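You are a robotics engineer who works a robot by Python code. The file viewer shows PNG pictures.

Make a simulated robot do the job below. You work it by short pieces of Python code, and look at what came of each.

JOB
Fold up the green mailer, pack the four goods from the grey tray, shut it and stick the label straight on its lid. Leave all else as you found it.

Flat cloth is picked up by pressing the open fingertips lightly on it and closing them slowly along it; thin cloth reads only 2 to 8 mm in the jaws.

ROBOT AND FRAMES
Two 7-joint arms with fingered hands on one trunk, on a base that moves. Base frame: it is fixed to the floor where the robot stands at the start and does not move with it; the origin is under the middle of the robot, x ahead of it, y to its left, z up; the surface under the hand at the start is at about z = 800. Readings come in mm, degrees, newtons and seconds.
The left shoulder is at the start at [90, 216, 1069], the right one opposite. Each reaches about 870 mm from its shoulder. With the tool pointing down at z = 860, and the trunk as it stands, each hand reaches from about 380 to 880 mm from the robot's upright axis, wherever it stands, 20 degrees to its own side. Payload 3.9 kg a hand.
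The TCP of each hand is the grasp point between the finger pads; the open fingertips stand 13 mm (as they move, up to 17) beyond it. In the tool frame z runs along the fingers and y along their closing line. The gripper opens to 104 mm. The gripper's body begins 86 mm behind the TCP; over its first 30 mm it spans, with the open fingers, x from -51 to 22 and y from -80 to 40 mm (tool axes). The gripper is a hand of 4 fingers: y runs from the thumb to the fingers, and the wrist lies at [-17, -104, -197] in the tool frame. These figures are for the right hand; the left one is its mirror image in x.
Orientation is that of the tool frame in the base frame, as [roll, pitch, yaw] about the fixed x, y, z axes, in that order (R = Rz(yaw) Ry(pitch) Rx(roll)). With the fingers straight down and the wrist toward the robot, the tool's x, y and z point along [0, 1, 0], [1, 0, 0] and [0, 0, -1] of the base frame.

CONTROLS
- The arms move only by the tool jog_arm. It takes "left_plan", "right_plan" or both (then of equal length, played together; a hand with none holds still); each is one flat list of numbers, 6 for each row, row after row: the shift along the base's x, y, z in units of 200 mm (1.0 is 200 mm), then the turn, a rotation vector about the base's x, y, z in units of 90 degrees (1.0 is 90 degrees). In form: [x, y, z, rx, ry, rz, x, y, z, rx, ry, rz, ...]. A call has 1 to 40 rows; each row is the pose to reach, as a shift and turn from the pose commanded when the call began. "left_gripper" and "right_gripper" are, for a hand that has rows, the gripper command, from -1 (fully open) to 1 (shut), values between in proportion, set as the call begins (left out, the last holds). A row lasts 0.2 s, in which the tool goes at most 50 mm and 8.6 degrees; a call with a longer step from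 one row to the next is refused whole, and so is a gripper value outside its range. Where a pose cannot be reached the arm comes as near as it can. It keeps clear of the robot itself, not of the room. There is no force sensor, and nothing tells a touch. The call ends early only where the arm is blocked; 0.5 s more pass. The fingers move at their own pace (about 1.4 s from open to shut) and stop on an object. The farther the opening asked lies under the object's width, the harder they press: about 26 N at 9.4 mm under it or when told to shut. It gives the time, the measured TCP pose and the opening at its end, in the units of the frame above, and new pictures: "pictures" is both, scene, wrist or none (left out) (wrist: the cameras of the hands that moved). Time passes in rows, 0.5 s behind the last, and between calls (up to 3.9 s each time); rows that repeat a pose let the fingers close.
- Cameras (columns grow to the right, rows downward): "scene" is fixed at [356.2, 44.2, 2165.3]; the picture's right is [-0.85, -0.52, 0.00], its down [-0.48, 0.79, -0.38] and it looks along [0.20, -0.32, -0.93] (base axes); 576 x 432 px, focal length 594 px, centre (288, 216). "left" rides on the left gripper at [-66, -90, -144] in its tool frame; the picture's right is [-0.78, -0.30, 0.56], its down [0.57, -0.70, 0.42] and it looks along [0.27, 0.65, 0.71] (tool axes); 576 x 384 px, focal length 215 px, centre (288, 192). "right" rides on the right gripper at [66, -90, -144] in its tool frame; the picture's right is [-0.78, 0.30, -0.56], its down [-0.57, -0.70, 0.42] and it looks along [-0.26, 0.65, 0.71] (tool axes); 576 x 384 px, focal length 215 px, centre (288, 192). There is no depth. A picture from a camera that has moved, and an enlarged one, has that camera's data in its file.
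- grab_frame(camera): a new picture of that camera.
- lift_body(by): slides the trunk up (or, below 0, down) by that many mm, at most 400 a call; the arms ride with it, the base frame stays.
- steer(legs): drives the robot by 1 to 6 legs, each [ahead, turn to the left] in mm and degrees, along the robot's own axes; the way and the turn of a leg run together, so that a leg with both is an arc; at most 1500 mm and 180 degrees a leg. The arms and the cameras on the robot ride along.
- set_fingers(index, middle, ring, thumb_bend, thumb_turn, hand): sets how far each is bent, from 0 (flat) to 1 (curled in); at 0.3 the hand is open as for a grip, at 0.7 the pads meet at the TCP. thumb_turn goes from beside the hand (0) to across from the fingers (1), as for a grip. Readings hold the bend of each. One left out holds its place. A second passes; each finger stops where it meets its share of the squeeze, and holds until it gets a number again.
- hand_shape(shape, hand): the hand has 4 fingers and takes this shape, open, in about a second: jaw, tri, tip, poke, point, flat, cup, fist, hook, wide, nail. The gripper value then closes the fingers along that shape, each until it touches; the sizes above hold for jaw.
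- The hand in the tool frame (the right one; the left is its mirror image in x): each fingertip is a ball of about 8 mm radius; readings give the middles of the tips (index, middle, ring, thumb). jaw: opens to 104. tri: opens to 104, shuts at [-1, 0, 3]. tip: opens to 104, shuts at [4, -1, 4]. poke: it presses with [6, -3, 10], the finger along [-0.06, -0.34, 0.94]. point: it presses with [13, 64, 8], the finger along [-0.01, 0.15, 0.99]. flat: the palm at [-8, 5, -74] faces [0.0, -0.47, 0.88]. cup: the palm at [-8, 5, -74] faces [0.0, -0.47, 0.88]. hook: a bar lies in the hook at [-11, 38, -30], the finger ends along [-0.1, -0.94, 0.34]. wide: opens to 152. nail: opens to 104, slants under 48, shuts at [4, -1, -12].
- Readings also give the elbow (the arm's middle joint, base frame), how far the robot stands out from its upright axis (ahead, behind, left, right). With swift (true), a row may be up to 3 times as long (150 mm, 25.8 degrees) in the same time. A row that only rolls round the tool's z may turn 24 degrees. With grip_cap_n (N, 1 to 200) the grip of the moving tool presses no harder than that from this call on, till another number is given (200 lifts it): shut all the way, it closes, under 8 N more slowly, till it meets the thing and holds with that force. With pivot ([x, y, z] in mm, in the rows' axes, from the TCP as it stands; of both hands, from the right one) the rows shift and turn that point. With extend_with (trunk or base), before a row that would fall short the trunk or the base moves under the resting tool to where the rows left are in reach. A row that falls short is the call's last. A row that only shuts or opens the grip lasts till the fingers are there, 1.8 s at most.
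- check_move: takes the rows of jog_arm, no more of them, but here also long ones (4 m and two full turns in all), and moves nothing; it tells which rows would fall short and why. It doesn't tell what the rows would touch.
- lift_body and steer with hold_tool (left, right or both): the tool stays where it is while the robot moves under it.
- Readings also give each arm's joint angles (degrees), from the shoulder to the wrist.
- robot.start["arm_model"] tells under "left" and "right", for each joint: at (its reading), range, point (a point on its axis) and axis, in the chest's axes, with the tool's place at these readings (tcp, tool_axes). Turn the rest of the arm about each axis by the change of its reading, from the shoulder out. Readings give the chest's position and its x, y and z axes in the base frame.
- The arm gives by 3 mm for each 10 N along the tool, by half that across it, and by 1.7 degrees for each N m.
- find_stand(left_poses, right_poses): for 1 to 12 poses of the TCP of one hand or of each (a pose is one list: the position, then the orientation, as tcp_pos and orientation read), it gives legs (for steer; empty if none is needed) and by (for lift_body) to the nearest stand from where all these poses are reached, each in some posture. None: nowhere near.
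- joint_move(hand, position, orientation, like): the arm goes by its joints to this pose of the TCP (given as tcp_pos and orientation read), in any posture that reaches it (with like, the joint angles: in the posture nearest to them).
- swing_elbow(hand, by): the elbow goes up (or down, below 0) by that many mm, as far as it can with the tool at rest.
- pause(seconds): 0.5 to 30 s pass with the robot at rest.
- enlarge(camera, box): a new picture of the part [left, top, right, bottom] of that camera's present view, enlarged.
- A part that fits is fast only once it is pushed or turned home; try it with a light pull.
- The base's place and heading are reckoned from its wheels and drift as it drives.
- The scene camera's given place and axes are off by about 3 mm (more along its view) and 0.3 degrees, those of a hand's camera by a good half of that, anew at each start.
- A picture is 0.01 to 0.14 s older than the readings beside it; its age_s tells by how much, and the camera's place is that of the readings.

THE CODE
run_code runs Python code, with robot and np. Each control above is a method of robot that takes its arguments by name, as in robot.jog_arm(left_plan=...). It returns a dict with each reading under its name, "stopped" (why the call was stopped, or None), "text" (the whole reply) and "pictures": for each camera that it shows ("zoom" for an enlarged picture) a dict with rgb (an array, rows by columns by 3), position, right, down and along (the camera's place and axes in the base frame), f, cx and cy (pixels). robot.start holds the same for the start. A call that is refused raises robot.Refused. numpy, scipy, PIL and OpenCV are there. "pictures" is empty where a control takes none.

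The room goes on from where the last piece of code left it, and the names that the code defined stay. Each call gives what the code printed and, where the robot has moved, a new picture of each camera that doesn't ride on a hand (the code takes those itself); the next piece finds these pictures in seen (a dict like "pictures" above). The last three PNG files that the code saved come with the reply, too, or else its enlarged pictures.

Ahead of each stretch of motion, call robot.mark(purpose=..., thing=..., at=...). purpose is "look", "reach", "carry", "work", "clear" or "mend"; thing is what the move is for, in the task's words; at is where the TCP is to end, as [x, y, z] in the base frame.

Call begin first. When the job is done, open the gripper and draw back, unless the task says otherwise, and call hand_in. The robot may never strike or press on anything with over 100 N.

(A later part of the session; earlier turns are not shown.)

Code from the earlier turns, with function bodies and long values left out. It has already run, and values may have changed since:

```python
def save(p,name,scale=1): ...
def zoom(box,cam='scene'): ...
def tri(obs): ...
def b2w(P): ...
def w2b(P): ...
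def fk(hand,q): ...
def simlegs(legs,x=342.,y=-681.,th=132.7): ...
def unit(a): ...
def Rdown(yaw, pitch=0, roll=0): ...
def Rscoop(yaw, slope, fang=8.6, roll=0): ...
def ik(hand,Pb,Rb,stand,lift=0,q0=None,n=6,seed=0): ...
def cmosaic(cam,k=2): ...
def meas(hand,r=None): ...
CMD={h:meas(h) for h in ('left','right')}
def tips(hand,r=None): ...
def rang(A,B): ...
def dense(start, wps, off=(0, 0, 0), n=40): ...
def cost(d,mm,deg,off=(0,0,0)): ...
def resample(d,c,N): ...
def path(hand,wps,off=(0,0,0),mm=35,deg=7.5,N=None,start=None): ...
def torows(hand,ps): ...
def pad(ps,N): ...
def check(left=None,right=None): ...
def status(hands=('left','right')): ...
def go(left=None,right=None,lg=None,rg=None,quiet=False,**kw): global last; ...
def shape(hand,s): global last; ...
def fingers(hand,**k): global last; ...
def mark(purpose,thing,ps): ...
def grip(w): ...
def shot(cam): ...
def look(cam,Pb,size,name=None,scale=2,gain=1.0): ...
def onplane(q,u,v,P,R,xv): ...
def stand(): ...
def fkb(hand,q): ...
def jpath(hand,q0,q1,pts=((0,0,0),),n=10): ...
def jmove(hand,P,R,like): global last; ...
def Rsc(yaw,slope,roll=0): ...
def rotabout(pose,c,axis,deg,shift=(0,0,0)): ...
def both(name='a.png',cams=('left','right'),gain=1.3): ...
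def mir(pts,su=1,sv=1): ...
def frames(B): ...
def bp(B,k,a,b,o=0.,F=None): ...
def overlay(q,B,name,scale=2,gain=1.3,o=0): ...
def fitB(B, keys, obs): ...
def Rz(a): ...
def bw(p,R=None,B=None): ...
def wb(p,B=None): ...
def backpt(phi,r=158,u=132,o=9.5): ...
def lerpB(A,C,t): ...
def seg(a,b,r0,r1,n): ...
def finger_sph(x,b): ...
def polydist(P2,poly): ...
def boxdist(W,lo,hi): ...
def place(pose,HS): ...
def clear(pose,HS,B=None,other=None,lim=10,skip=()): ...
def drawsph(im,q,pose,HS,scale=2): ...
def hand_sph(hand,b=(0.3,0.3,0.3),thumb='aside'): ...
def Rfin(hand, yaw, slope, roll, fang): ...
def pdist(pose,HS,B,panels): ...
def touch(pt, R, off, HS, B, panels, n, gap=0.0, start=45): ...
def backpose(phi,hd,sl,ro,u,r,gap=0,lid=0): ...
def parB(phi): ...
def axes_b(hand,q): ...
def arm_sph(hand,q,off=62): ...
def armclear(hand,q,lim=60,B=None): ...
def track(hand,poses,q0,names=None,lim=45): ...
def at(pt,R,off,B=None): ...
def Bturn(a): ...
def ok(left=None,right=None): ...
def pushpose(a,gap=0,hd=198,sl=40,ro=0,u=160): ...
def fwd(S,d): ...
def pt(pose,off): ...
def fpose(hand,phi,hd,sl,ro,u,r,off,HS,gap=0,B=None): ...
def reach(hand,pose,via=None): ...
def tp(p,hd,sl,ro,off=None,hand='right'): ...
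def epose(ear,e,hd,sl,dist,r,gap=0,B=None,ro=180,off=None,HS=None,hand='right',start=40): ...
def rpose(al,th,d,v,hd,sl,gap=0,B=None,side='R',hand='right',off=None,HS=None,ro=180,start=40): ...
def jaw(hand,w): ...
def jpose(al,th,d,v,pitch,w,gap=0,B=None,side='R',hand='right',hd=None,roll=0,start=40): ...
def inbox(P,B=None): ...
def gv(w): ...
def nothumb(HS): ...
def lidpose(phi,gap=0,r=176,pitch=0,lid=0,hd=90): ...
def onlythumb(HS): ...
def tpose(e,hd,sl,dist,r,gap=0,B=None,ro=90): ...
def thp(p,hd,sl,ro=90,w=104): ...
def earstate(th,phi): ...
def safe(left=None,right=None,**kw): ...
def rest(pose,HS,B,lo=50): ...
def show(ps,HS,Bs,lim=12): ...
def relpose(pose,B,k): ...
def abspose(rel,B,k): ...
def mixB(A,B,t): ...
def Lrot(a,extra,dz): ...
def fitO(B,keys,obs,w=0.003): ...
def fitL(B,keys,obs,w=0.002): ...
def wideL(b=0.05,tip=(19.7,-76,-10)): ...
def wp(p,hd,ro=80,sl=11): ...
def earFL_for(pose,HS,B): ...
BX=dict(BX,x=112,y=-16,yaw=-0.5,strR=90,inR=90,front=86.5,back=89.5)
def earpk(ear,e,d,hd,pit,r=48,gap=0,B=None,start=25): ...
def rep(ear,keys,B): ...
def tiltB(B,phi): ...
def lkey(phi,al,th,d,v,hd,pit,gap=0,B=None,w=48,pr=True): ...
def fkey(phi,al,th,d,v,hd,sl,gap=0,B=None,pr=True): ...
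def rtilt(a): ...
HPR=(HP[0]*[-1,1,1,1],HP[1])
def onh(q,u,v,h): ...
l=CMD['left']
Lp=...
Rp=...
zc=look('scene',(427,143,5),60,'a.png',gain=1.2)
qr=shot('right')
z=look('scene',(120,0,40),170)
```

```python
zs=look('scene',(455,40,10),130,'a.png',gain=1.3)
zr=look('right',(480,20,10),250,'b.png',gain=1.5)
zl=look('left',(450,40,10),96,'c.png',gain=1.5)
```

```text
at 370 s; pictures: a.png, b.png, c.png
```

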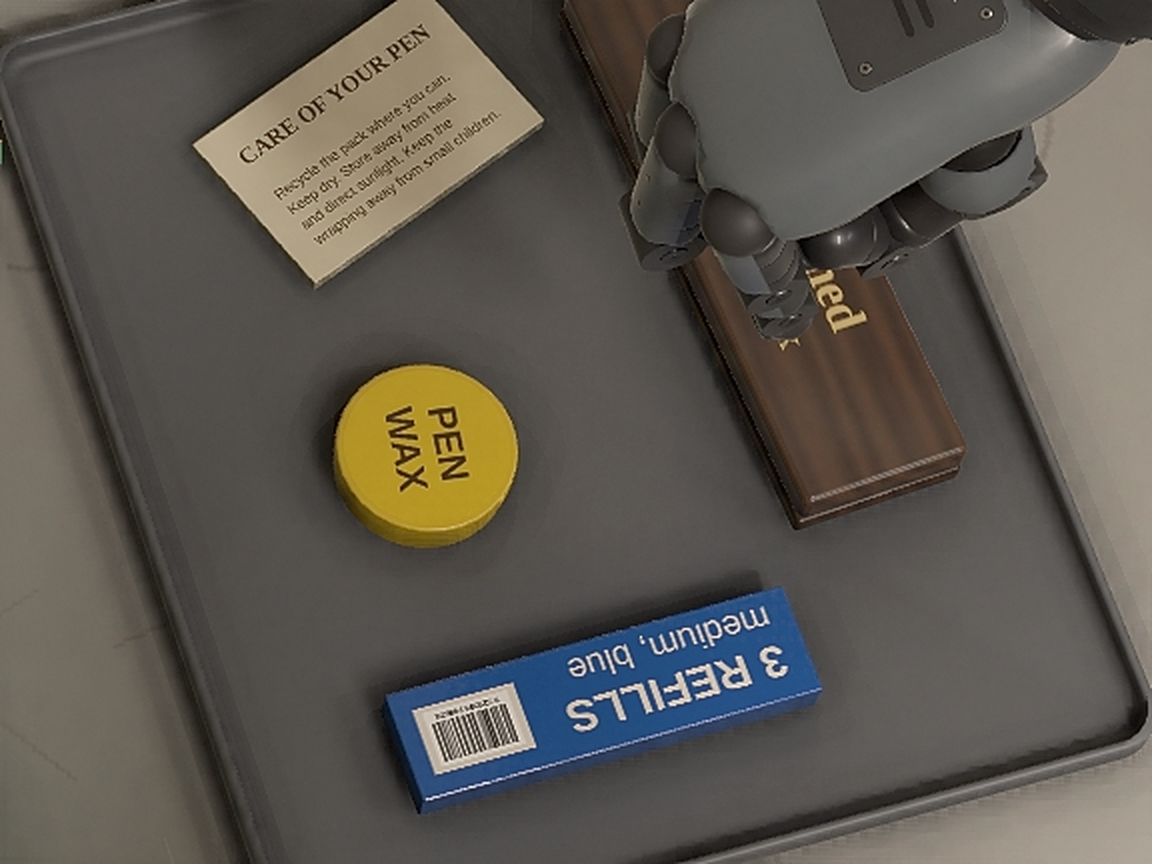

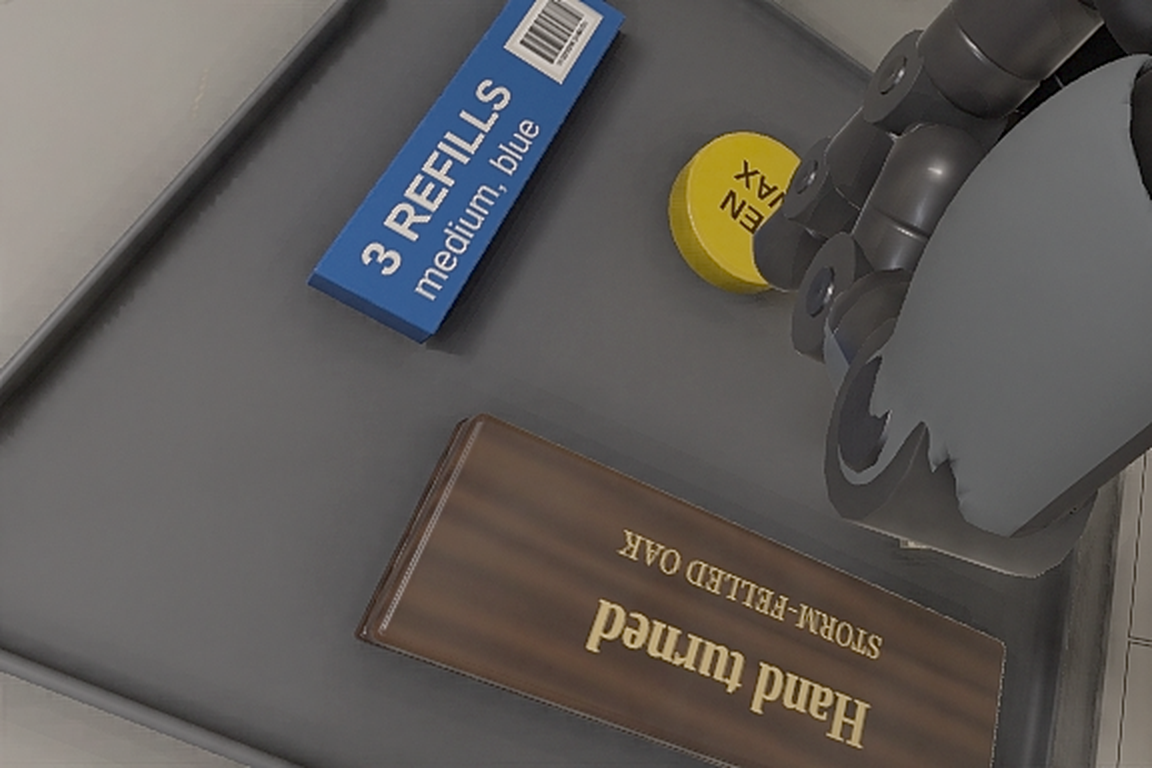

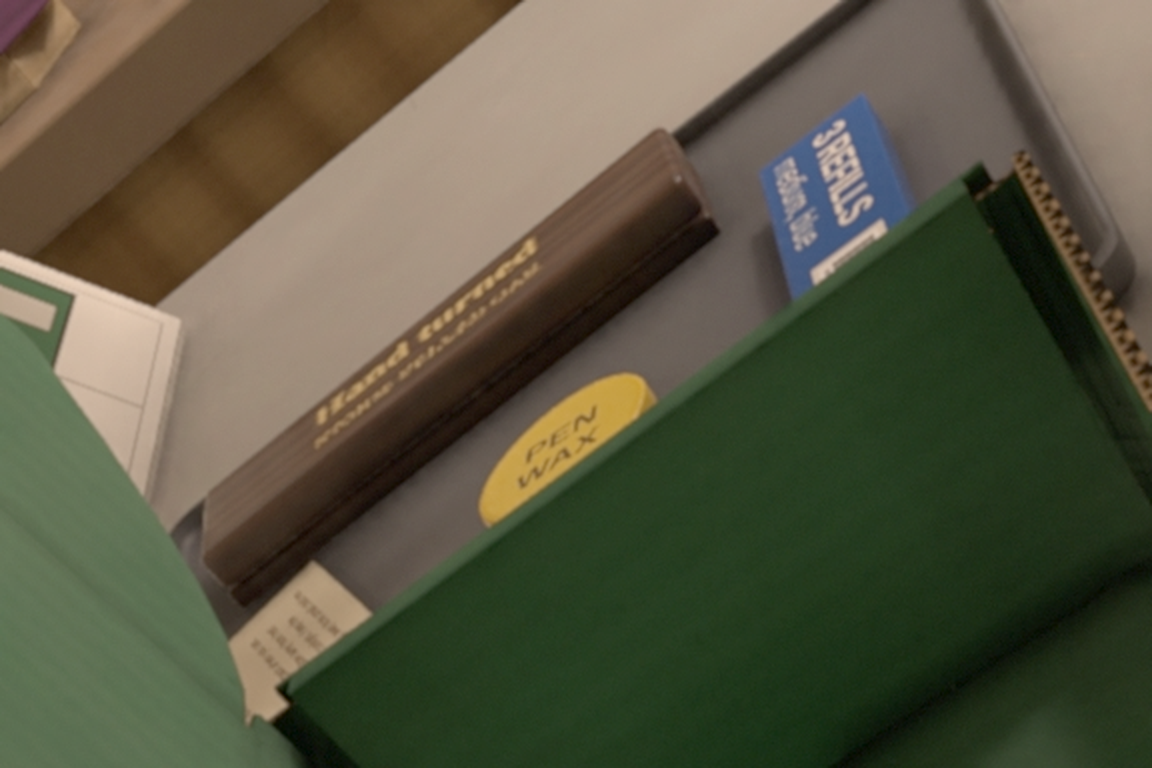

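```python
def T(*o):
    X,res=tri([(q,u/2,v/2) for q,u,v in o]); return w2b(X).round(1),[round(float(np.linalg.norm(r)),1) for r in res]
print('refill top RF',T((zs,821,686),(zr,314,271),(zl,864,96)))
print('refill top RB',T((zs,782,587),(zr,434,333),(zl,762,171)))
print('refill bot RF',T((zs,818,698),(zr,307,283)))
print('refill top LB',T((zs,388,692),(zr,624,15)))
print('pen top LF',T((zs,808,503),(zr,484,419),(zl,680,178)))
print('pen top RF',T((zs,964,449),(zr,379,636),(zl,661,130)))
print('pen bot LF',T((zs,795,527),(zl,719,232)))
print('pen top LB',T((zr,1004,645),(zl,204,558)))
print('pen bot LB',onh(zl,243/2,606/2,2).round(1))
print('pen RB',onh(qr,637/2,721/2,26).round(1),onh(qr,649/2,625/2,26).round(1),onh(qr,420/2,535/2,26).round(1),onh(qr,374/2,628/2,26).round(1))
print('tin E',T((zs,447,443),(zr,754,216),(zl,563,434)))
for h in (19,): print('tin',[onh(zs,a/2,b/2,h).round(1).tolist() for a,b in [(337,447),(519,447),(428,364),(428,531)]])
print('card RF',T((zs,543,121),(zl,314,561)))
for h in (6,): print('card',[onh(zc,a/2,b/2,h).round(1).tolist() for a,b in [(207,425),(699,77),(472,722)]],onh(zs,543/2,121/2,h).round(1), 'bottom',onh(zc,470/2,740/2,2).round(1))
print('refill',[onh(zs,a/2,b/2,14).round(1).tolist() for a,b in [(388,692),(782,587),(821,686),(424,800)]])
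```

```text
refill top RF (array([489.2, -52.4,  15.4]), [6.4, 5.9, 5.7])
refill top RB (array([488.9, -21.6,  15.9]), [5.8, 6.3, 5.6])
refill bot RF (array([490.2, -52.5,  14.9]), [1.8, 2.5])
refill top LB (array([376.4, -22.1,  22. ]), [0.1, 0.0])
pen top LF (array([502.8,  -2. ,  22.9]), [4.7, 6.1, 4.9])
pen top RF (array([549.9,   1.2,  21.9]), [5.7, 7.5, 4.4])
pen bot LF (array([505.9,  -2. ,   2.3]), [3.2, 3.3])
pen top LB (array([490.2, 164.2,  22.6]), [2.6, 2.5])
pen bot LB [494.3 165.7   2. ]
pen RB [538.2 165.7  26. ] [485.8 163.1  26. ] [501.7  -2.1  26. ] [ 5.478e+02 -1.000e-01  2.600e+01]
tin E (array([413.5,  43.2,  19. ]), [5.2, 4.3, 6.0])
tin [[386.5, 51.6, 19.0], [435.2, 37.8, 19.0], [418.9, 68.6, 19.0], [402.8, 20.8, 19.0]]
card RF (array([478.9, 135.9,   5.8]), [2.1, 2.1])
card [[379.4, 157.1, 6.0], [458.8, 188.7, 6.0], [399.6, 106.4, 6.0]] [478.7 137.1   6. ] bottom [399.5 105.6   2. ]
refill [[378.3, -19.5, 14.0], [492.7, -19.8, 14.0], [492.9, -50.2, 14.0], [377.7, -51.9, 14.0]]
at 370 s; pictures: none, as the robot has not moved
```

```python
obs=[(z,'back',-114.5,150,191,298),(z,'back',114.5,150,832,116),(z,'front',-114.5,-150.5,312,745),(z,'front',114.5,-150.5,976,549),(z,'base',-117.5,-76.5,320,785),(z,'base',117.5,-76.5,971,590),(z,'lid',-107,296,137,90)]
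Bf=fitB(BX,['x','y','yaw','front','back'],obs)
BX.update({k:round(float(Bf[k]),1) for k in ['x','y','yaw','front','back']})
GOOD={'tin':(411.5,44.5),'ref':(434.5,-36),'pen':(520,82.5),'card':(429,147.3)}
def tryp(p,hd,pit,w,lim=7):
    ps=[bw((p[0],p[1],p[2]+dz),Rdown(hd,pit)) for dz in (0,12,24,36,48,60)]
    out={}
    for P in ps:
        for k,v in clear(P,jaw('right',w)[0],BX,lim=lim,skip=('base','table','earFL','earFR','earBL','earBR','outL','outR')).items(): out[k]=min(v,out.get(k,99))
    print(p,hd,pit,w,out)
for a in [((58,-30,15),135,0,58),((58,-30,15),140,-3,58),((56,-30,15),140,-3,58),((-50,-19,14),90,0,39),((-50,-19,14),90,-3,39),((27,22,17),90,0,57),((27,22,17),90,6,57),((27,24,17),90,9,57),((10,22,36),90,0,63)]: tryp(*a)
```

```text
{'x': 120.5, 'y': -5.3, 'yaw': 1.3, 'front': 83.8, 'back': 85.2} res mm [0.3 1.  0.3 0.2 0.8 0.9 1.1]
(58, -30, 15) 135 0 58 {'thumb/front': 3, 'thumb/strR': 4, 'thumb/inR': 4}
(58, -30, 15) 140 -3 58 {'thumb/strR': 3, 'thumb/inR': 3}
(56, -30, 15) 140 -3 58 {'thumb/strR': 5, 'thumb/inR': 5}
(-50, -19, 14) 90 0 39 {'thumb/front': 3}
(-50, -19, 14) 90 -3 39 {'thumb/front': 6}
(27, 22, 17) 90 0 57 {'index/back': 4, 'middle/back': -8, 'ring/back': -1, 'middle/lid': -5, 'ring/lid': 1}
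(27, 22, 17) 90 6 57 {'index/back': 6, 'middle/back': -4, 'ring/back': 2, 'middle/lid': -2, 'ring/lid': 5}
(27, 24, 17) 90 9 57 {'index/back': 5, 'indextip/back': 6, 'middle/back': -3, 'middletip/back': 6, 'ring/back': 1, 'ringtip/back': 6, 'middle/lid': -1, 'ring/lid': 5}
(10, 22, 36) 90 0 63 {'index/back': 4, 'indextip/back': 7, 'middle/back': -7, 'middletip/back': 6, 'ring/back': -1, 'ringtip/back': 6, 'middle/lid': -6, 'ring/lid': 0}
at 370 s; pictures: none, as the robot has not moved
```

```python
CMD['right']=(CMD['right'][0]+[-0.3,0.3,-4.8],CMD['right'][1])
Rt=Rdown(172,0)
Rp=path('right',[(np.array([440,36,95.]),Rdown(174,0)),(np.array([412,44.5,62.]),Rt),(np.array([411.5,44.5,42.]),Rt)],mm=16)
mark('reach','wax tin in the grey tray',np.array([411.5,44.5,16]))
shape('right','tri')
safe(right=Rp,rg=gv(66))
qr=shot('right'); save(qr,'r.png',2)
```

```text
["right joints allow a turn about the tool's z of: [160.0, -360.0]"]
right tcp [412.9  43.6  43.9] err [ 1.4 -0.9  1.9] rot 1.1 w 66.5 q [  79.   74. -120.   98.  -23.   25.   86.] elb [ 699. -152.  458.]
   tips [[371.0, 38.4, 39.2], [373.9, 59.9, 39.0], [423.1, 72.3, 98.7], [454.4, 37.1, 41.8]] tool [[10.4, 40.9, 4.1], [-11.3, 40.8, 4.4], [-29.9, -7.3, -54.7], [1.2, -42.0, 2.7]] bend [0.44, 0.45, 0.95, 0.44, 0.99]
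at 373 s; pictures: scene, r.png
```

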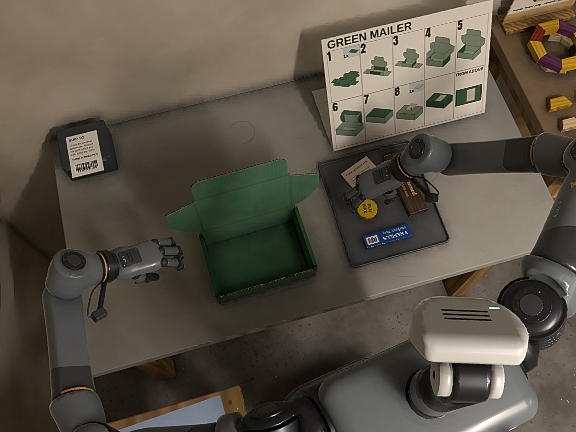

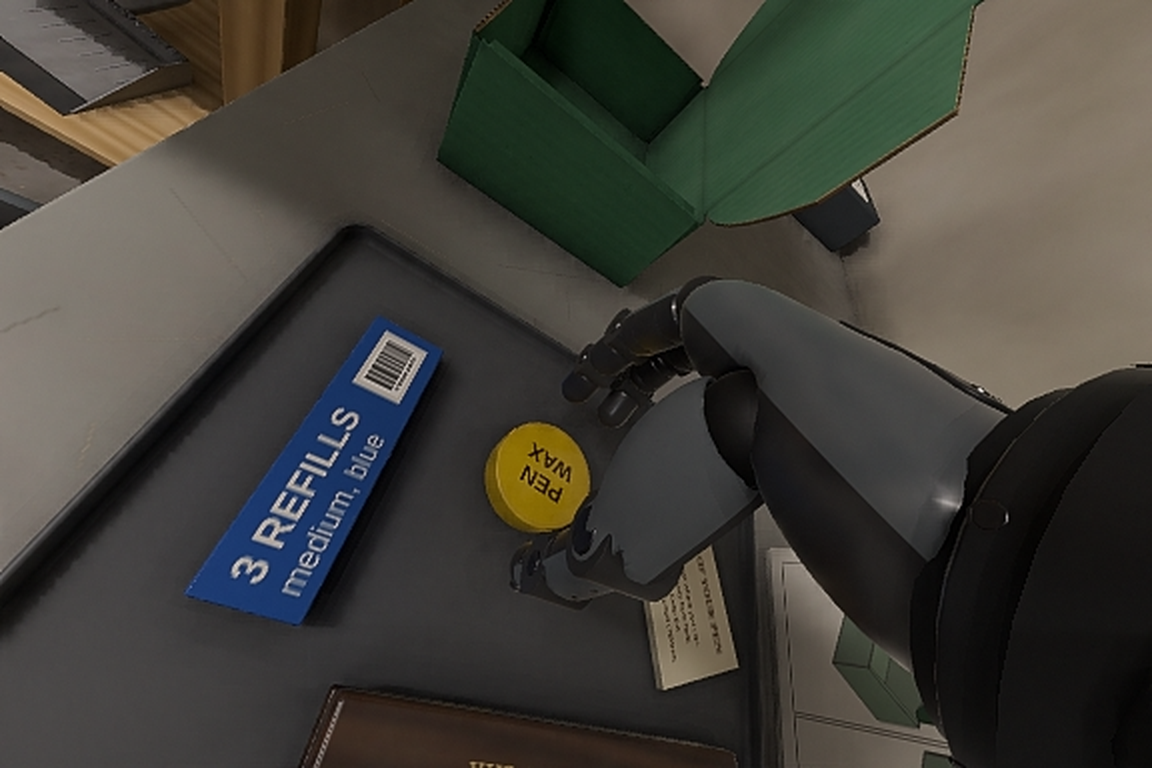

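```python
pts=[onh(qr,a/2,b/2,19.5) for a,b in [(497,470),(540,422),(591,478),(548,521),(510,435),(575,437),(510,505)]]
P=np.array(pts)[:,:2]; A=np.c_[2*P,np.ones(len(P))]; s=np.linalg.lstsq(A,(P**2).sum(1),rcond=None)[0]; print('tin',s[:2].round(1),np.sqrt(s[2]+s[0]**2+s[1]**2).round(1))
print('refill',[onh(qr,a/2,b/2,15).round(1).tolist() for a,b in [(381,318),(443,349),(301,623),(187,595)]])
print('card',[onh(qr,a/2,b/2,6.5).round(1).tolist() for a,b in [(661,689),(738,668)]])
cx,cy=(s[:2]+[411.5,44.5])/2
Rp=[(np.array([cx-0.7,cy+0.5,z]),Rt) for z in (30,20,15.5)]
safe(right=Rp,quiet=True)
safe(right=[Rp[-1]]*2,rg=1,grip_cap_n=12)
```

```text
tin [404.9  44.6] 24.6
refill [[372.2, -50.6, 15.0], [370.6, -21.4, 15.0], [485.9, -20.1, 15.0], [486.7, -50.9, 15.0]]
card [[472.9, 136.3, 6.5], [453.1, 189.8, 6.5]]
["right joints allow a turn about the tool's z of: [180.0, -360.0]"]
["right joints allow a turn about the tool's z of: [180.0, -360.0]"]
right tcp [407.7  44.   16.5] err [ 0.2 -1.1  1. ] rot 1.0 w 43.8 q [  75.   72. -118.   96.  -22.   24.   83.] elb [ 691. -143.  444.]
   tips [[376.6, 38.8, 12.3], [381.1, 58.8, 12.3], [418.0, 72.6, 74.0], [438.6, 40.8, 15.5]] tool [[9.1, 30.2, 3.8], [-11.3, 28.3, 3.9], [-29.9, -7.3, -57.3], [-0.7, -31.0, 1.4]] bend [0.53, 0.54, 0.97, 0.52, 1.0]
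at 376 s; pictures: scene
```

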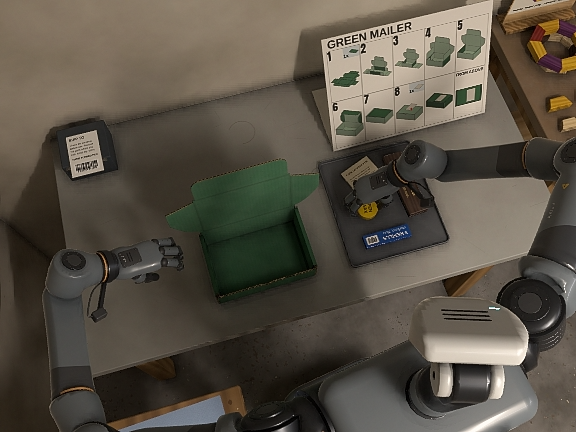

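```python
def tri_model(w):
    b=0.7-0.4*w/104; return hand_sph('right',(b,b,0.7),w)
c=CMD['right']; Q=Rz(BX['yaw']); Rpl=Q@Rdown(168,0)
pl=bw((40,-35,17.0))
w=[(c[0]+[0,-2,30],c[1]),(np.array([385,15,92.]),c[1]),(np.array([320,-22,112.]),Rpl),(np.array([200,-37,112.]),Rpl),(pl+[6,0,80],Rpl),(pl+[0,0,50],Rpl)]
Rp=path('right',w,mm=40); Rp+=path('right',[(pl+[0,0,8],Rpl)],mm=22,start=Rp[-1])+[(pl,Rpl)]
for p in Rp: print(inbox(p[0]).round(),clear(p,tri_model(50),BX,lim=10,skip=('base','table','tray','goods')))
mark('carry','wax tin',Rp)
safe(right=Rp)
z=look('scene',(120,0,40),170,'s.png',gain=1.3); qr=shot('right'); save(qr,'r.png',2)
```

```text
[284.  38.  53.] {}
[269.  19.  84.] {}
[240.   1. 100.] {}
[207. -17. 110.] {}
[169. -24. 112.] {}
[130. -28. 112.] {}
[ 91. -32. 112.] {}
[ 54. -35. 101.] {}
[ 40. -35.  67.] {}
[ 40. -35.  46.] {}
[ 40. -35.  25.] {}
[ 40. -35.  17.] {}
["right joints allow a turn about the tool's z of: [150.0, -360.0]"]
right tcp [161.4 -40.   17.4] err [ 0.2 -0.6  0.4] rot 0.8 w 42.1 q [  94.   34. -129.   99.  -23.   -4.  121.] elb [504. -64. 462.]
   tips [[131.0, -44.0, 13.1], [135.6, -23.9, 13.2], [171.2, -11.5, 81.5], [192.5, -45.9, 15.4]] tool [[9.3, 29.3, 4.0], [-11.3, 28.3, 3.9], [-29.6, -5.2, -64.2], [0.2, -31.6, 2.3]] bend [0.54, 0.55, 1.0, 0.55, 1.0]
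at 379 s; pictures: scene, s.png, r.png
```

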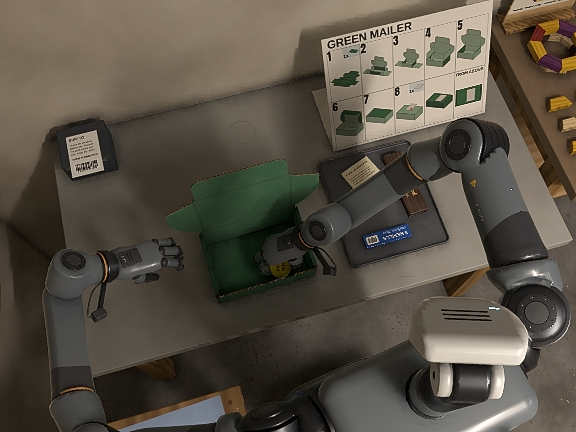

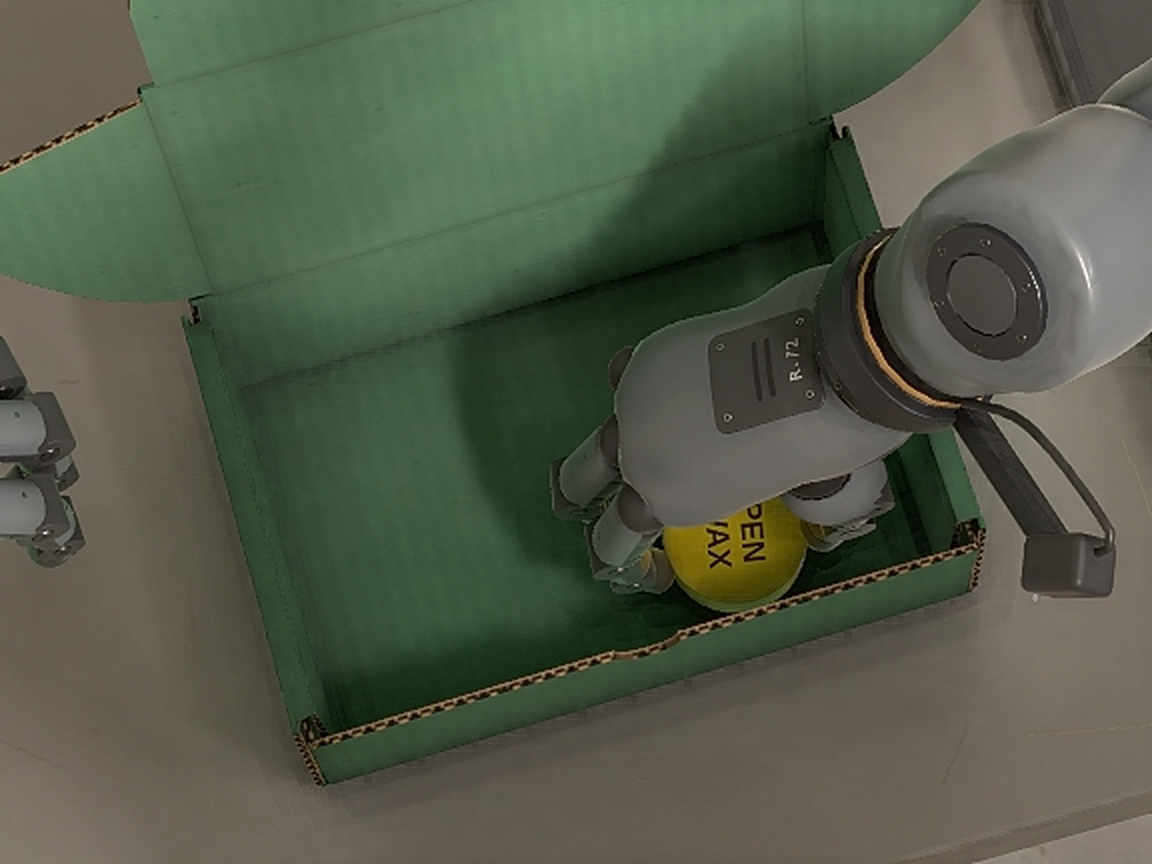

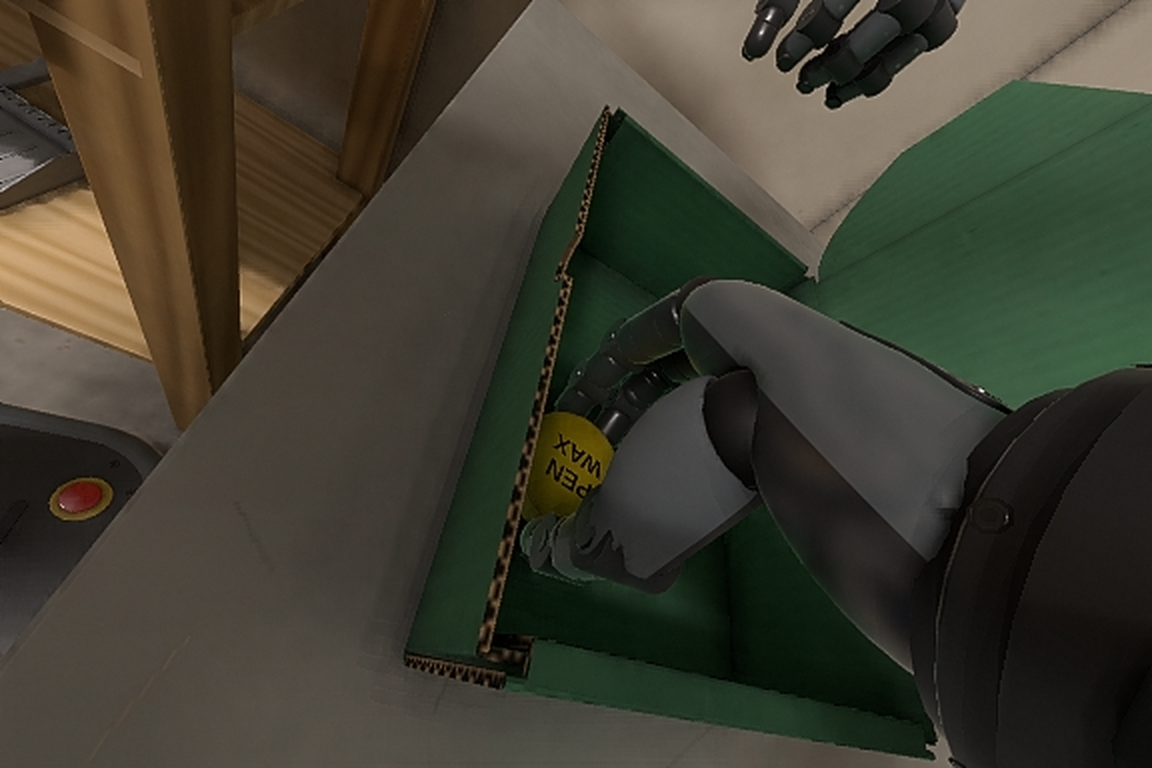

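```python
c=CMD['right']; Rn=Rdown(183.8,0)
R0_=[(c[0]+[0,0,-1.2],c[1])]*2
w=[(c[0]+[0,0,45],c[1]),(c[0]+[8,2,82],c[1]),(np.array([240,-28,112.]),Rdown(173,0)),(np.array([400,10,112.]),Rdown(179,0)),(np.array([500,72,88.]),Rn),(np.array([517,82,52.]),Rn)]
Rp=R0_+path('right',w,mm=42,start=R0_[-1])
for p in Rp: print(inbox(p[0]).round(),clear(p,tri_model(62),BX,lim=8,skip=('base','table','tray')))
mark('clear','wax tin',Rp[:4])
mark('reach','pen box in the grey tray',np.array([517,82,17]))
safe(right=Rp,rg=gv(62))
z=look('scene',(120,0,40),170,'s.png',gain=1.3); qr=shot('right'); save(qr,'r.png',2)
```

```text
[ 40. -35.  16.] {}
[ 40. -35.  16.] {}
[ 40. -35.  56.] {}
[ 47. -33.  95.] {}
[ 84. -29. 106.] {}
[123. -25. 112.] {}
[162. -16. 112.] {}
[202.  -8. 112.] {}
[241.   1. 112.] {}
[280.   9. 112.] {}
[314.  29. 104.] {}
[348.  49.  96.] {}
[382.  69.  87.] {}
[398.  78.  52.] {'indextip/goods': 4, 'middletip/goods': 4, 'ringtip/goods': 8, 'thumbtip/goods': 6}
["right joints allow a turn about the tool's z of: [190.0, -290.0]"]
right tcp [517.8  79.4  53.1] err [ 0.8 -2.6  1.1] rot 0.9 w 62.0 q [  76.   77. -118.   81.  -19.   49.   66.] elb [ 705. -160.  455.]
   tips [[480.6, 67.1, 48.5], [479.2, 87.5, 48.5], [522.4, 110.3, 107.4], [558.2, 82.0, 51.1]] tool [[9.6, 38.1, 4.1], [-10.9, 38.0, 4.1], [-30.4, -7.6, -54.3], [0.3, -40.4, 2.6]] bend [0.46, 0.46, 0.95, 0.46, 0.99]
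at 382 s; pictures: scene, s.png, r.png
```

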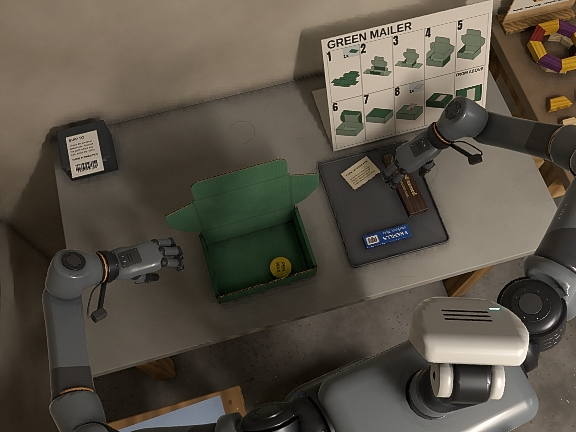

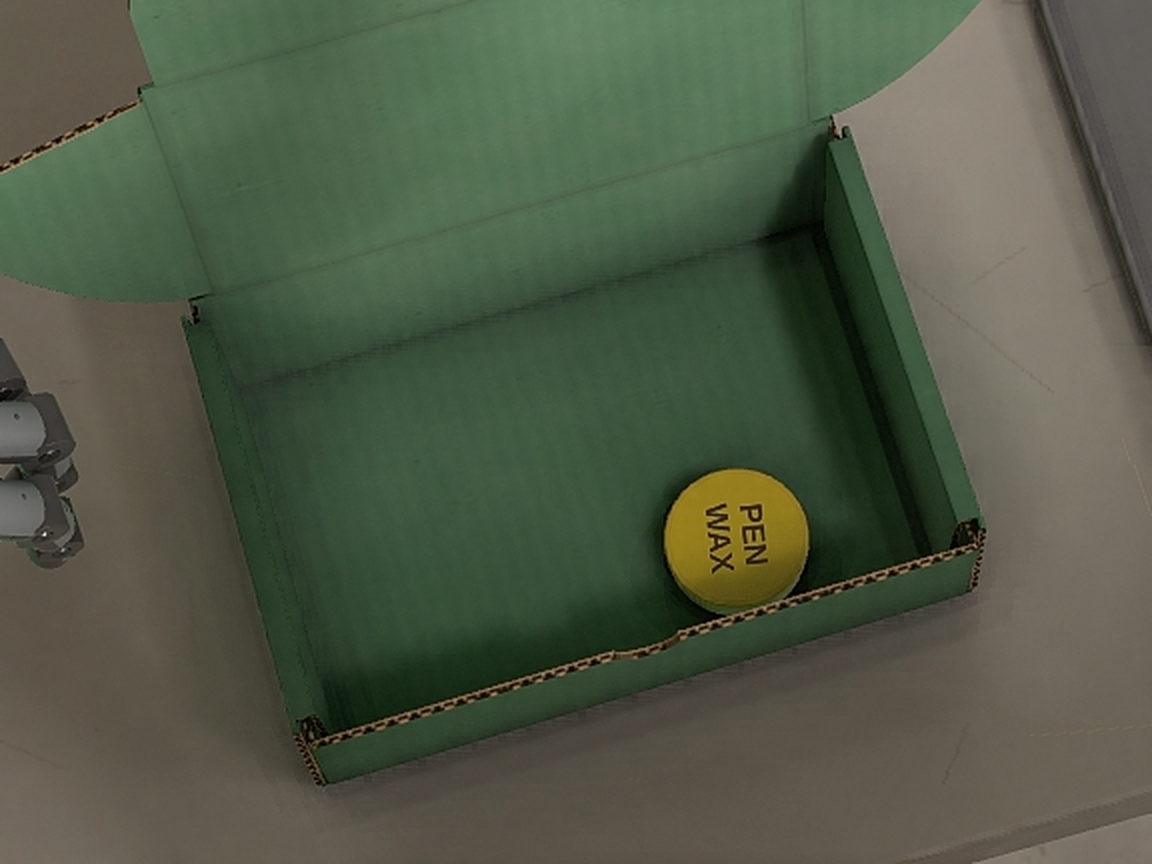

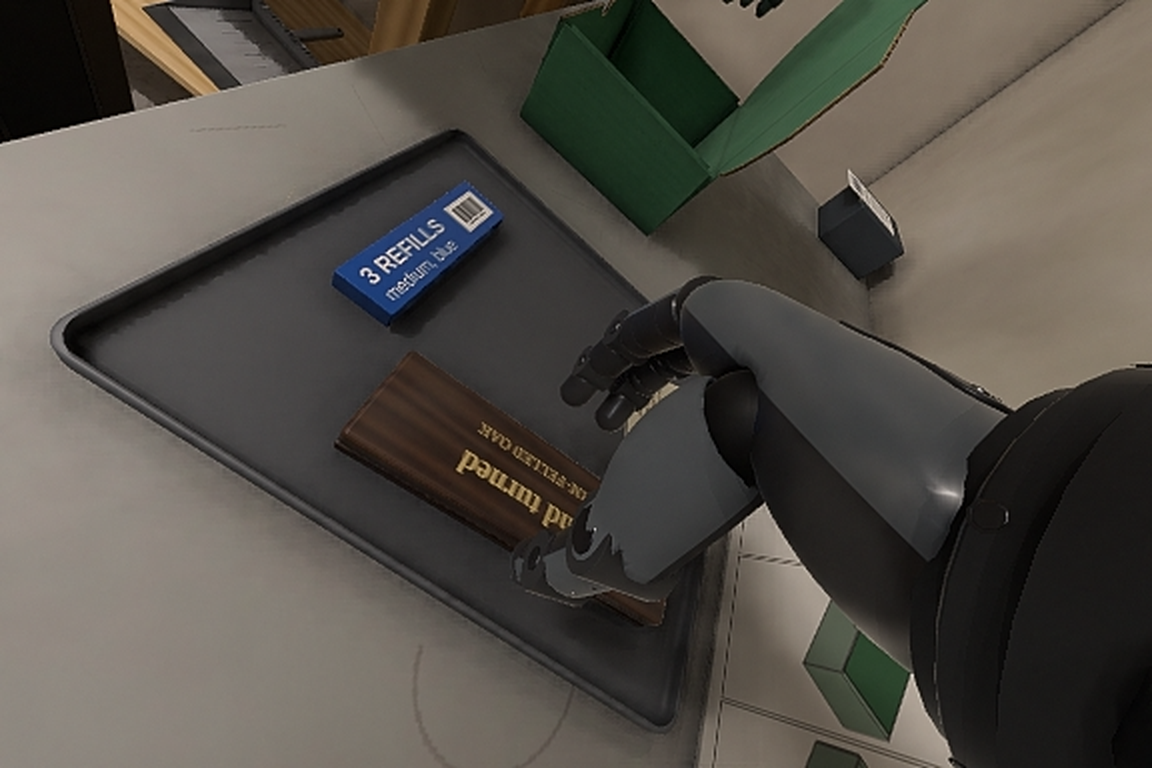

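```python
print('pen',[onh(qr,a/2,b/2,23.5).round(1).tolist() for a,b in [(411,352),(340,432),(600,480),(662,612)]])
print('pen bottom',[onh(qr,a/2,b/2,2.5).round(1).tolist() for a,b in [(335,444),(505,548),(657,626)]])
print('refill',[onh(qr,a/2,b/2,15).round(1).tolist() for a,b in [(467,181),(503,216),(390,312),(334,271)]])
print('tin in box',inbox(onh(z,738/2,535/2,19.5)).round(1))
```

```text
pen [[499.6, -3.1, 23.5], [547.1, -0.8, 23.5], [491.8, 109.4, 23.5], [530.9, 167.6, 23.5]]
pen bottom [[544.9, -1.4, 2.5], [540.7, 87.0, 2.5], [529.5, 184.0, 2.5]]
refill [[366.5, -54.3, 15.0], [368.7, -23.5, 15.0], [483.6, -24.1, 15.0], [484.7, -54.1, 15.0]]
tin in box [ 44.5 -38.1  19.5]
at 382 s; pictures: none, as the robot has not moved
```

```python
Rg=Rdown(183.8,5)
Rp=[(np.array([517.2,83.5,z]),R_) for z,R_ in ((38,Rdown(183.8,3)),(25,Rg),(17.5,Rg))]
safe(right=Rp,quiet=True)
safe(right=[Rp[-1]]*2,rg=1,grip_cap_n=20)
c=CMD['right']; Q=Rz(BX['yaw']); Rpl=Q@Rdown(90,5); pl=bw((-2,15,17.5))
w=[(c[0]+[0,-2,34],c[1]),(np.array([495,40,95.]),Rdown(170,5)),(np.array([420,-15,116.]),Rdown(135,5)),(np.array([300,-22,118.]),Rdown(104,5)),(np.array([170,-10,118.]),Rpl),(pl+[6,-6,92],Rpl),(pl+[0,-2,60],Rpl)]
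Rp=path('right',w,mm=40,deg=8); Rp+=path('right',[(pl+[0,0,8],Rpl)],mm=20,start=Rp[-1])+[(pl,Rpl)]
# the pen box as spheres in the tool frame
g=meas('right'); PBX=np.array([[a,b,c_,2] for a in np.linspace(-83,83,12) for b in (-23,23) for c_ in (-5,13)]); PBX=(PBX,['penbox']*len(PBX))
for p in Rp: print(inbox(p[0]).round(),clear(p,tri_model(50),BX,lim=8,skip=('base','table','tray','goods')),clear(p,PBX,BX,lim=14,skip=('base','table','tray','goods','earFL','earFR','earBL','earBR','outL','outR')))
print(ok(None,Rp))
```

```text
["right joints allow a turn about the tool's z of: [210.0, -360.0]"]
["right joints allow a turn about the tool's z of: [210.0, -360.0]"]
right tcp [517.8  82.4  19.4] err [ 0.6 -1.1  1.9] rot 1.0 w 41.7 q [  69.   72. -117.   75.   -9.   50.   56.] elb [ 703. -152.  428.]
   tips [[490.2, 70.8, 17.4], [489.5, 91.2, 17.3], [526.7, 112.9, 80.0], [550.3, 85.0, 14.2]] tool [[9.6, 28.1, 4.0], [-10.8, 27.4, 4.0], [-29.7, -6.8, -61.3], [-0.3, -32.9, 2.9]] bend [0.54, 0.55, 1.0, 0.54, 1.0]
[397.  75.  54.] {} {}
[385.  53.  78.] {} {}
[371.  34.  96.] {} {}
[354.  22. 101.] {} {}
[338.  10. 105.] {} {}
[321.  -1. 110.] {} {}
[305. -13. 115.] {} {}
[279. -17. 116.] {} {}
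[250. -18. 117.] {} {}
[221. -19. 117.] {} {}
[191. -20. 118.] {} {}
[157. -18. 118.] {} {}
[119. -14. 118.] {} {}
[ 82. -10. 118.] {} {}
[ 44.  -4. 117.] {} {}
[  9.   7. 110.] {} {}
[-2. 13. 78.] {} {}
[-2. 14. 60.] {} {}
[-2. 14. 43.] {'middle/back': 7, 'middle/lid': 7} {}
[-2. 15. 26.] {'middle/back': 5} {}
[-2. 15. 18.] {'middle/back': 4} {}
every row is in reach
at 385 s; pictures: scene
```

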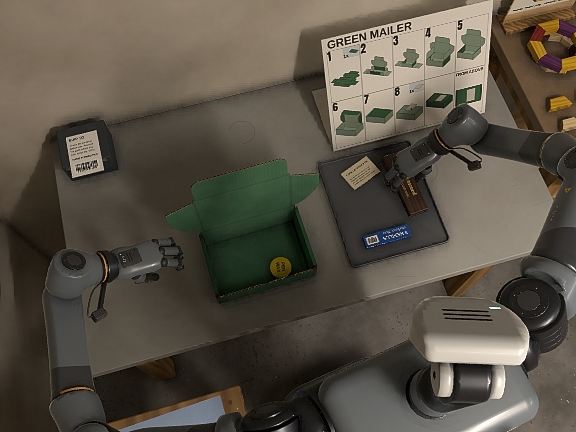

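```python
mark('carry','pen box',Rp)
safe(right=Rp[:17])
z=look('scene',(120,0,40),170,'s.png',gain=1.3); qr=shot('right'); save(qr,'r.png',2); ql=look('left',(120,0,60),300,'l.png',gain=1.3)
```

```text
["right joints allow a turn about the tool's z of: [80.0, -200.0]"]
right tcp [120.3   6.3  78.4] err [ 2.2 -1.4  0.9] rot 0.9 w 40.7 q [  86.   22. -107.  106.   38.  -79.  126.] elb [457. -65. 418.]
   tips [[109.8, 34.3, 76.6], [130.2, 34.2, 76.4], [151.8, -2.8, 141.0], [121.6, -24.9, 73.2]] tool [[9.6, 28.1, 4.0], [-10.8, 27.4, 4.0], [-31.0, -5.3, -63.3], [-0.3, -31.5, 2.8]] bend [0.54, 0.55, 1.0, 0.56, 1.0]
at 390 s; pictures: scene, s.png, r.png, l.png
```

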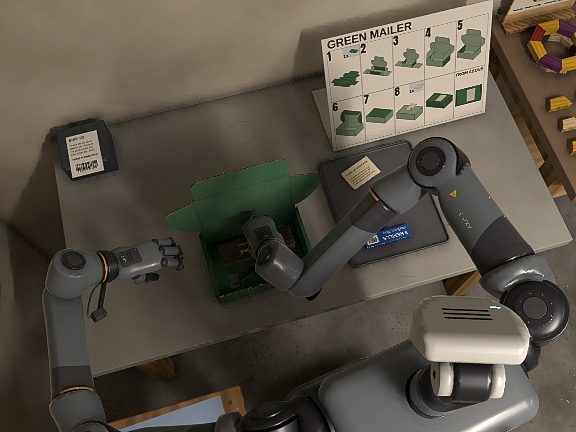

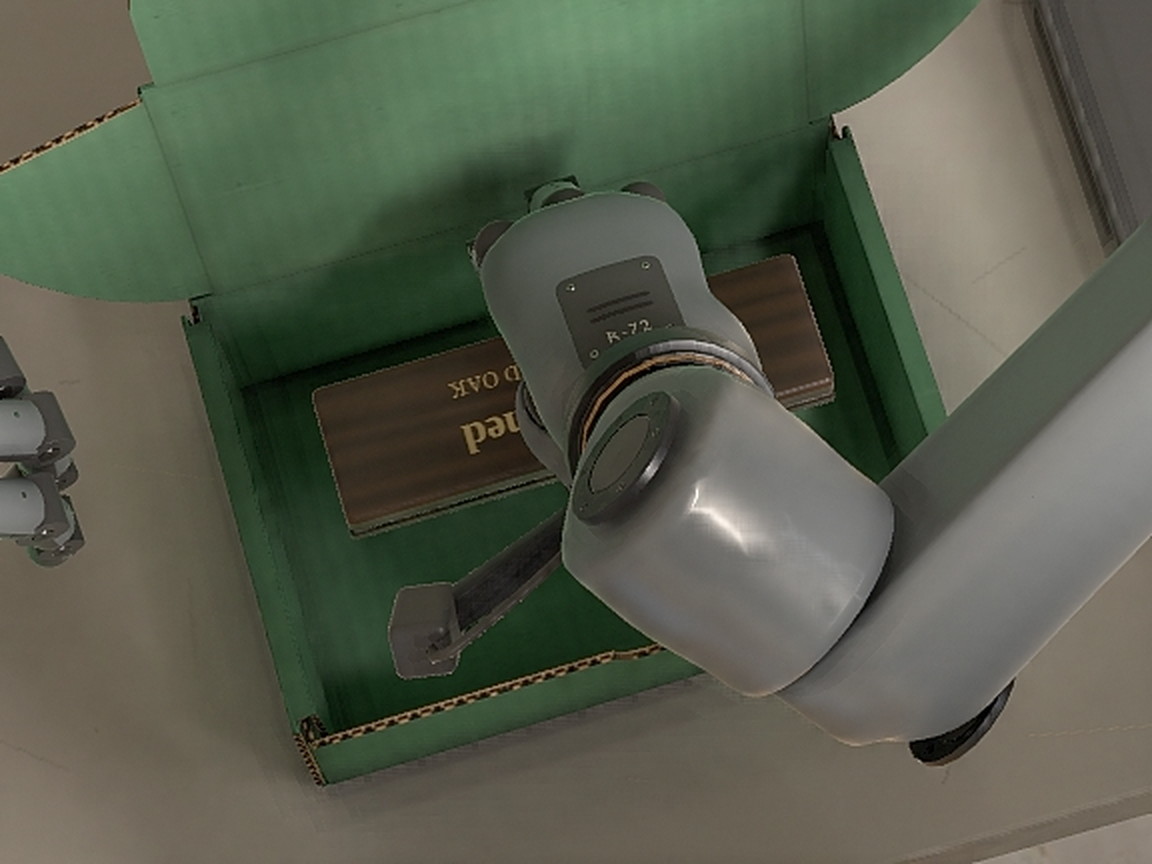

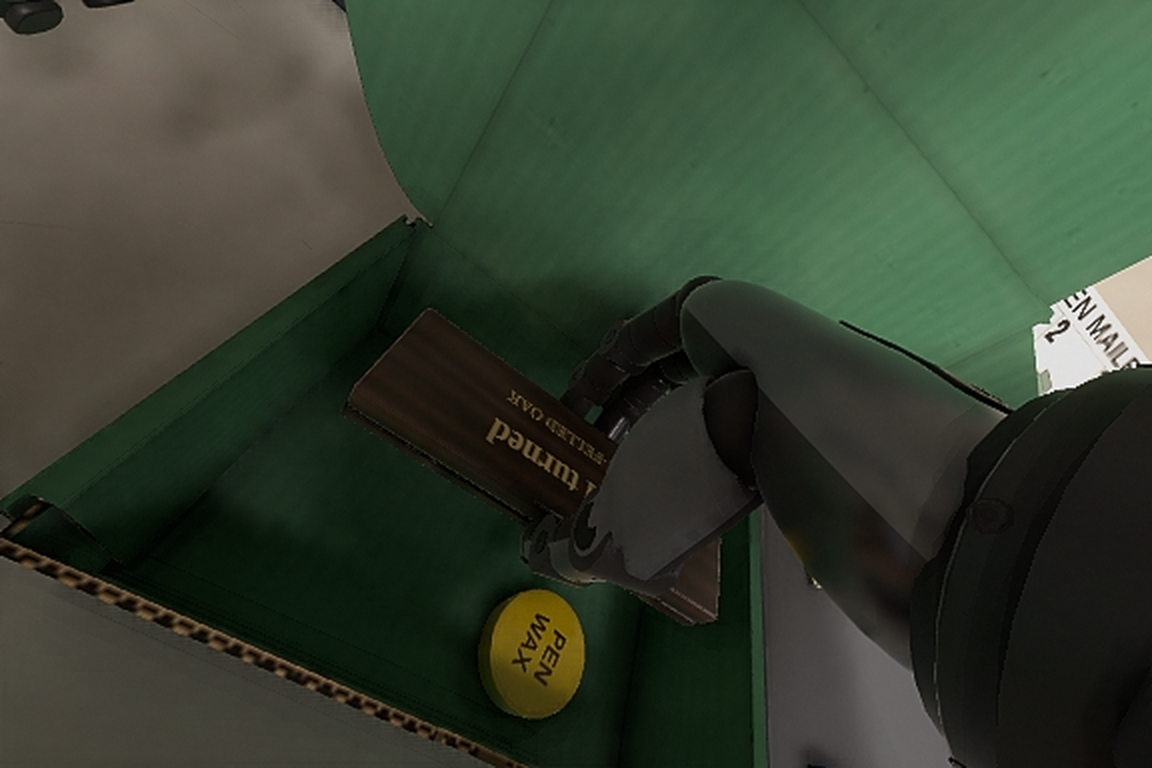

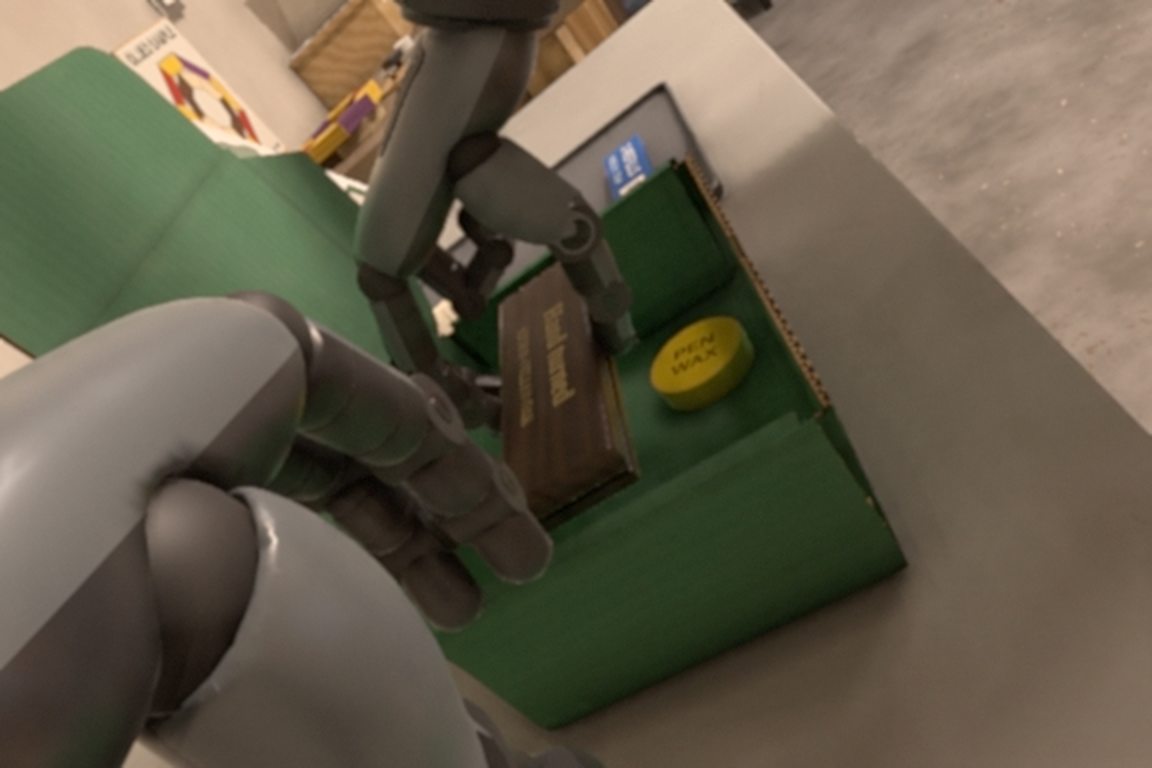

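```python
pl=bw((-6,17,18.0))
Rp=path('right',[(pl+[0,-1,35],Rpl),(pl+[0,0,8],Rpl)],mm=19)+[(pl,Rpl)]
mark('carry','pen box',Rp)
safe(right=Rp)
z=look('scene',(120,0,40),170,'s.png',gain=1.3); qr=shot('right'); save(qr,'r.png',2)
```

```text
["right joints allow a turn about the tool's z of: [90.0, -180.0]"]
right tcp [114.6  10.1  19. ] err [ 0.5 -1.5  1. ] rot 1.0 w 40.7 q [  82.   17. -111.   98.   34.  -74.  128.] elb [438. -74. 383.]
   tips [[104.1, 38.1, 17.1], [124.5, 38.0, 17.0], [146.1, 1.2, 81.6], [115.9, -21.1, 13.9]] tool [[9.6, 28.1, 4.0], [-10.8, 27.4, 4.0], [-31.0, -5.3, -63.3], [-0.3, -31.5, 2.8]] bend [0.54, 0.55, 1.0, 0.56, 1.0]
at 392 s; pictures: scene, s.png, r.png
```

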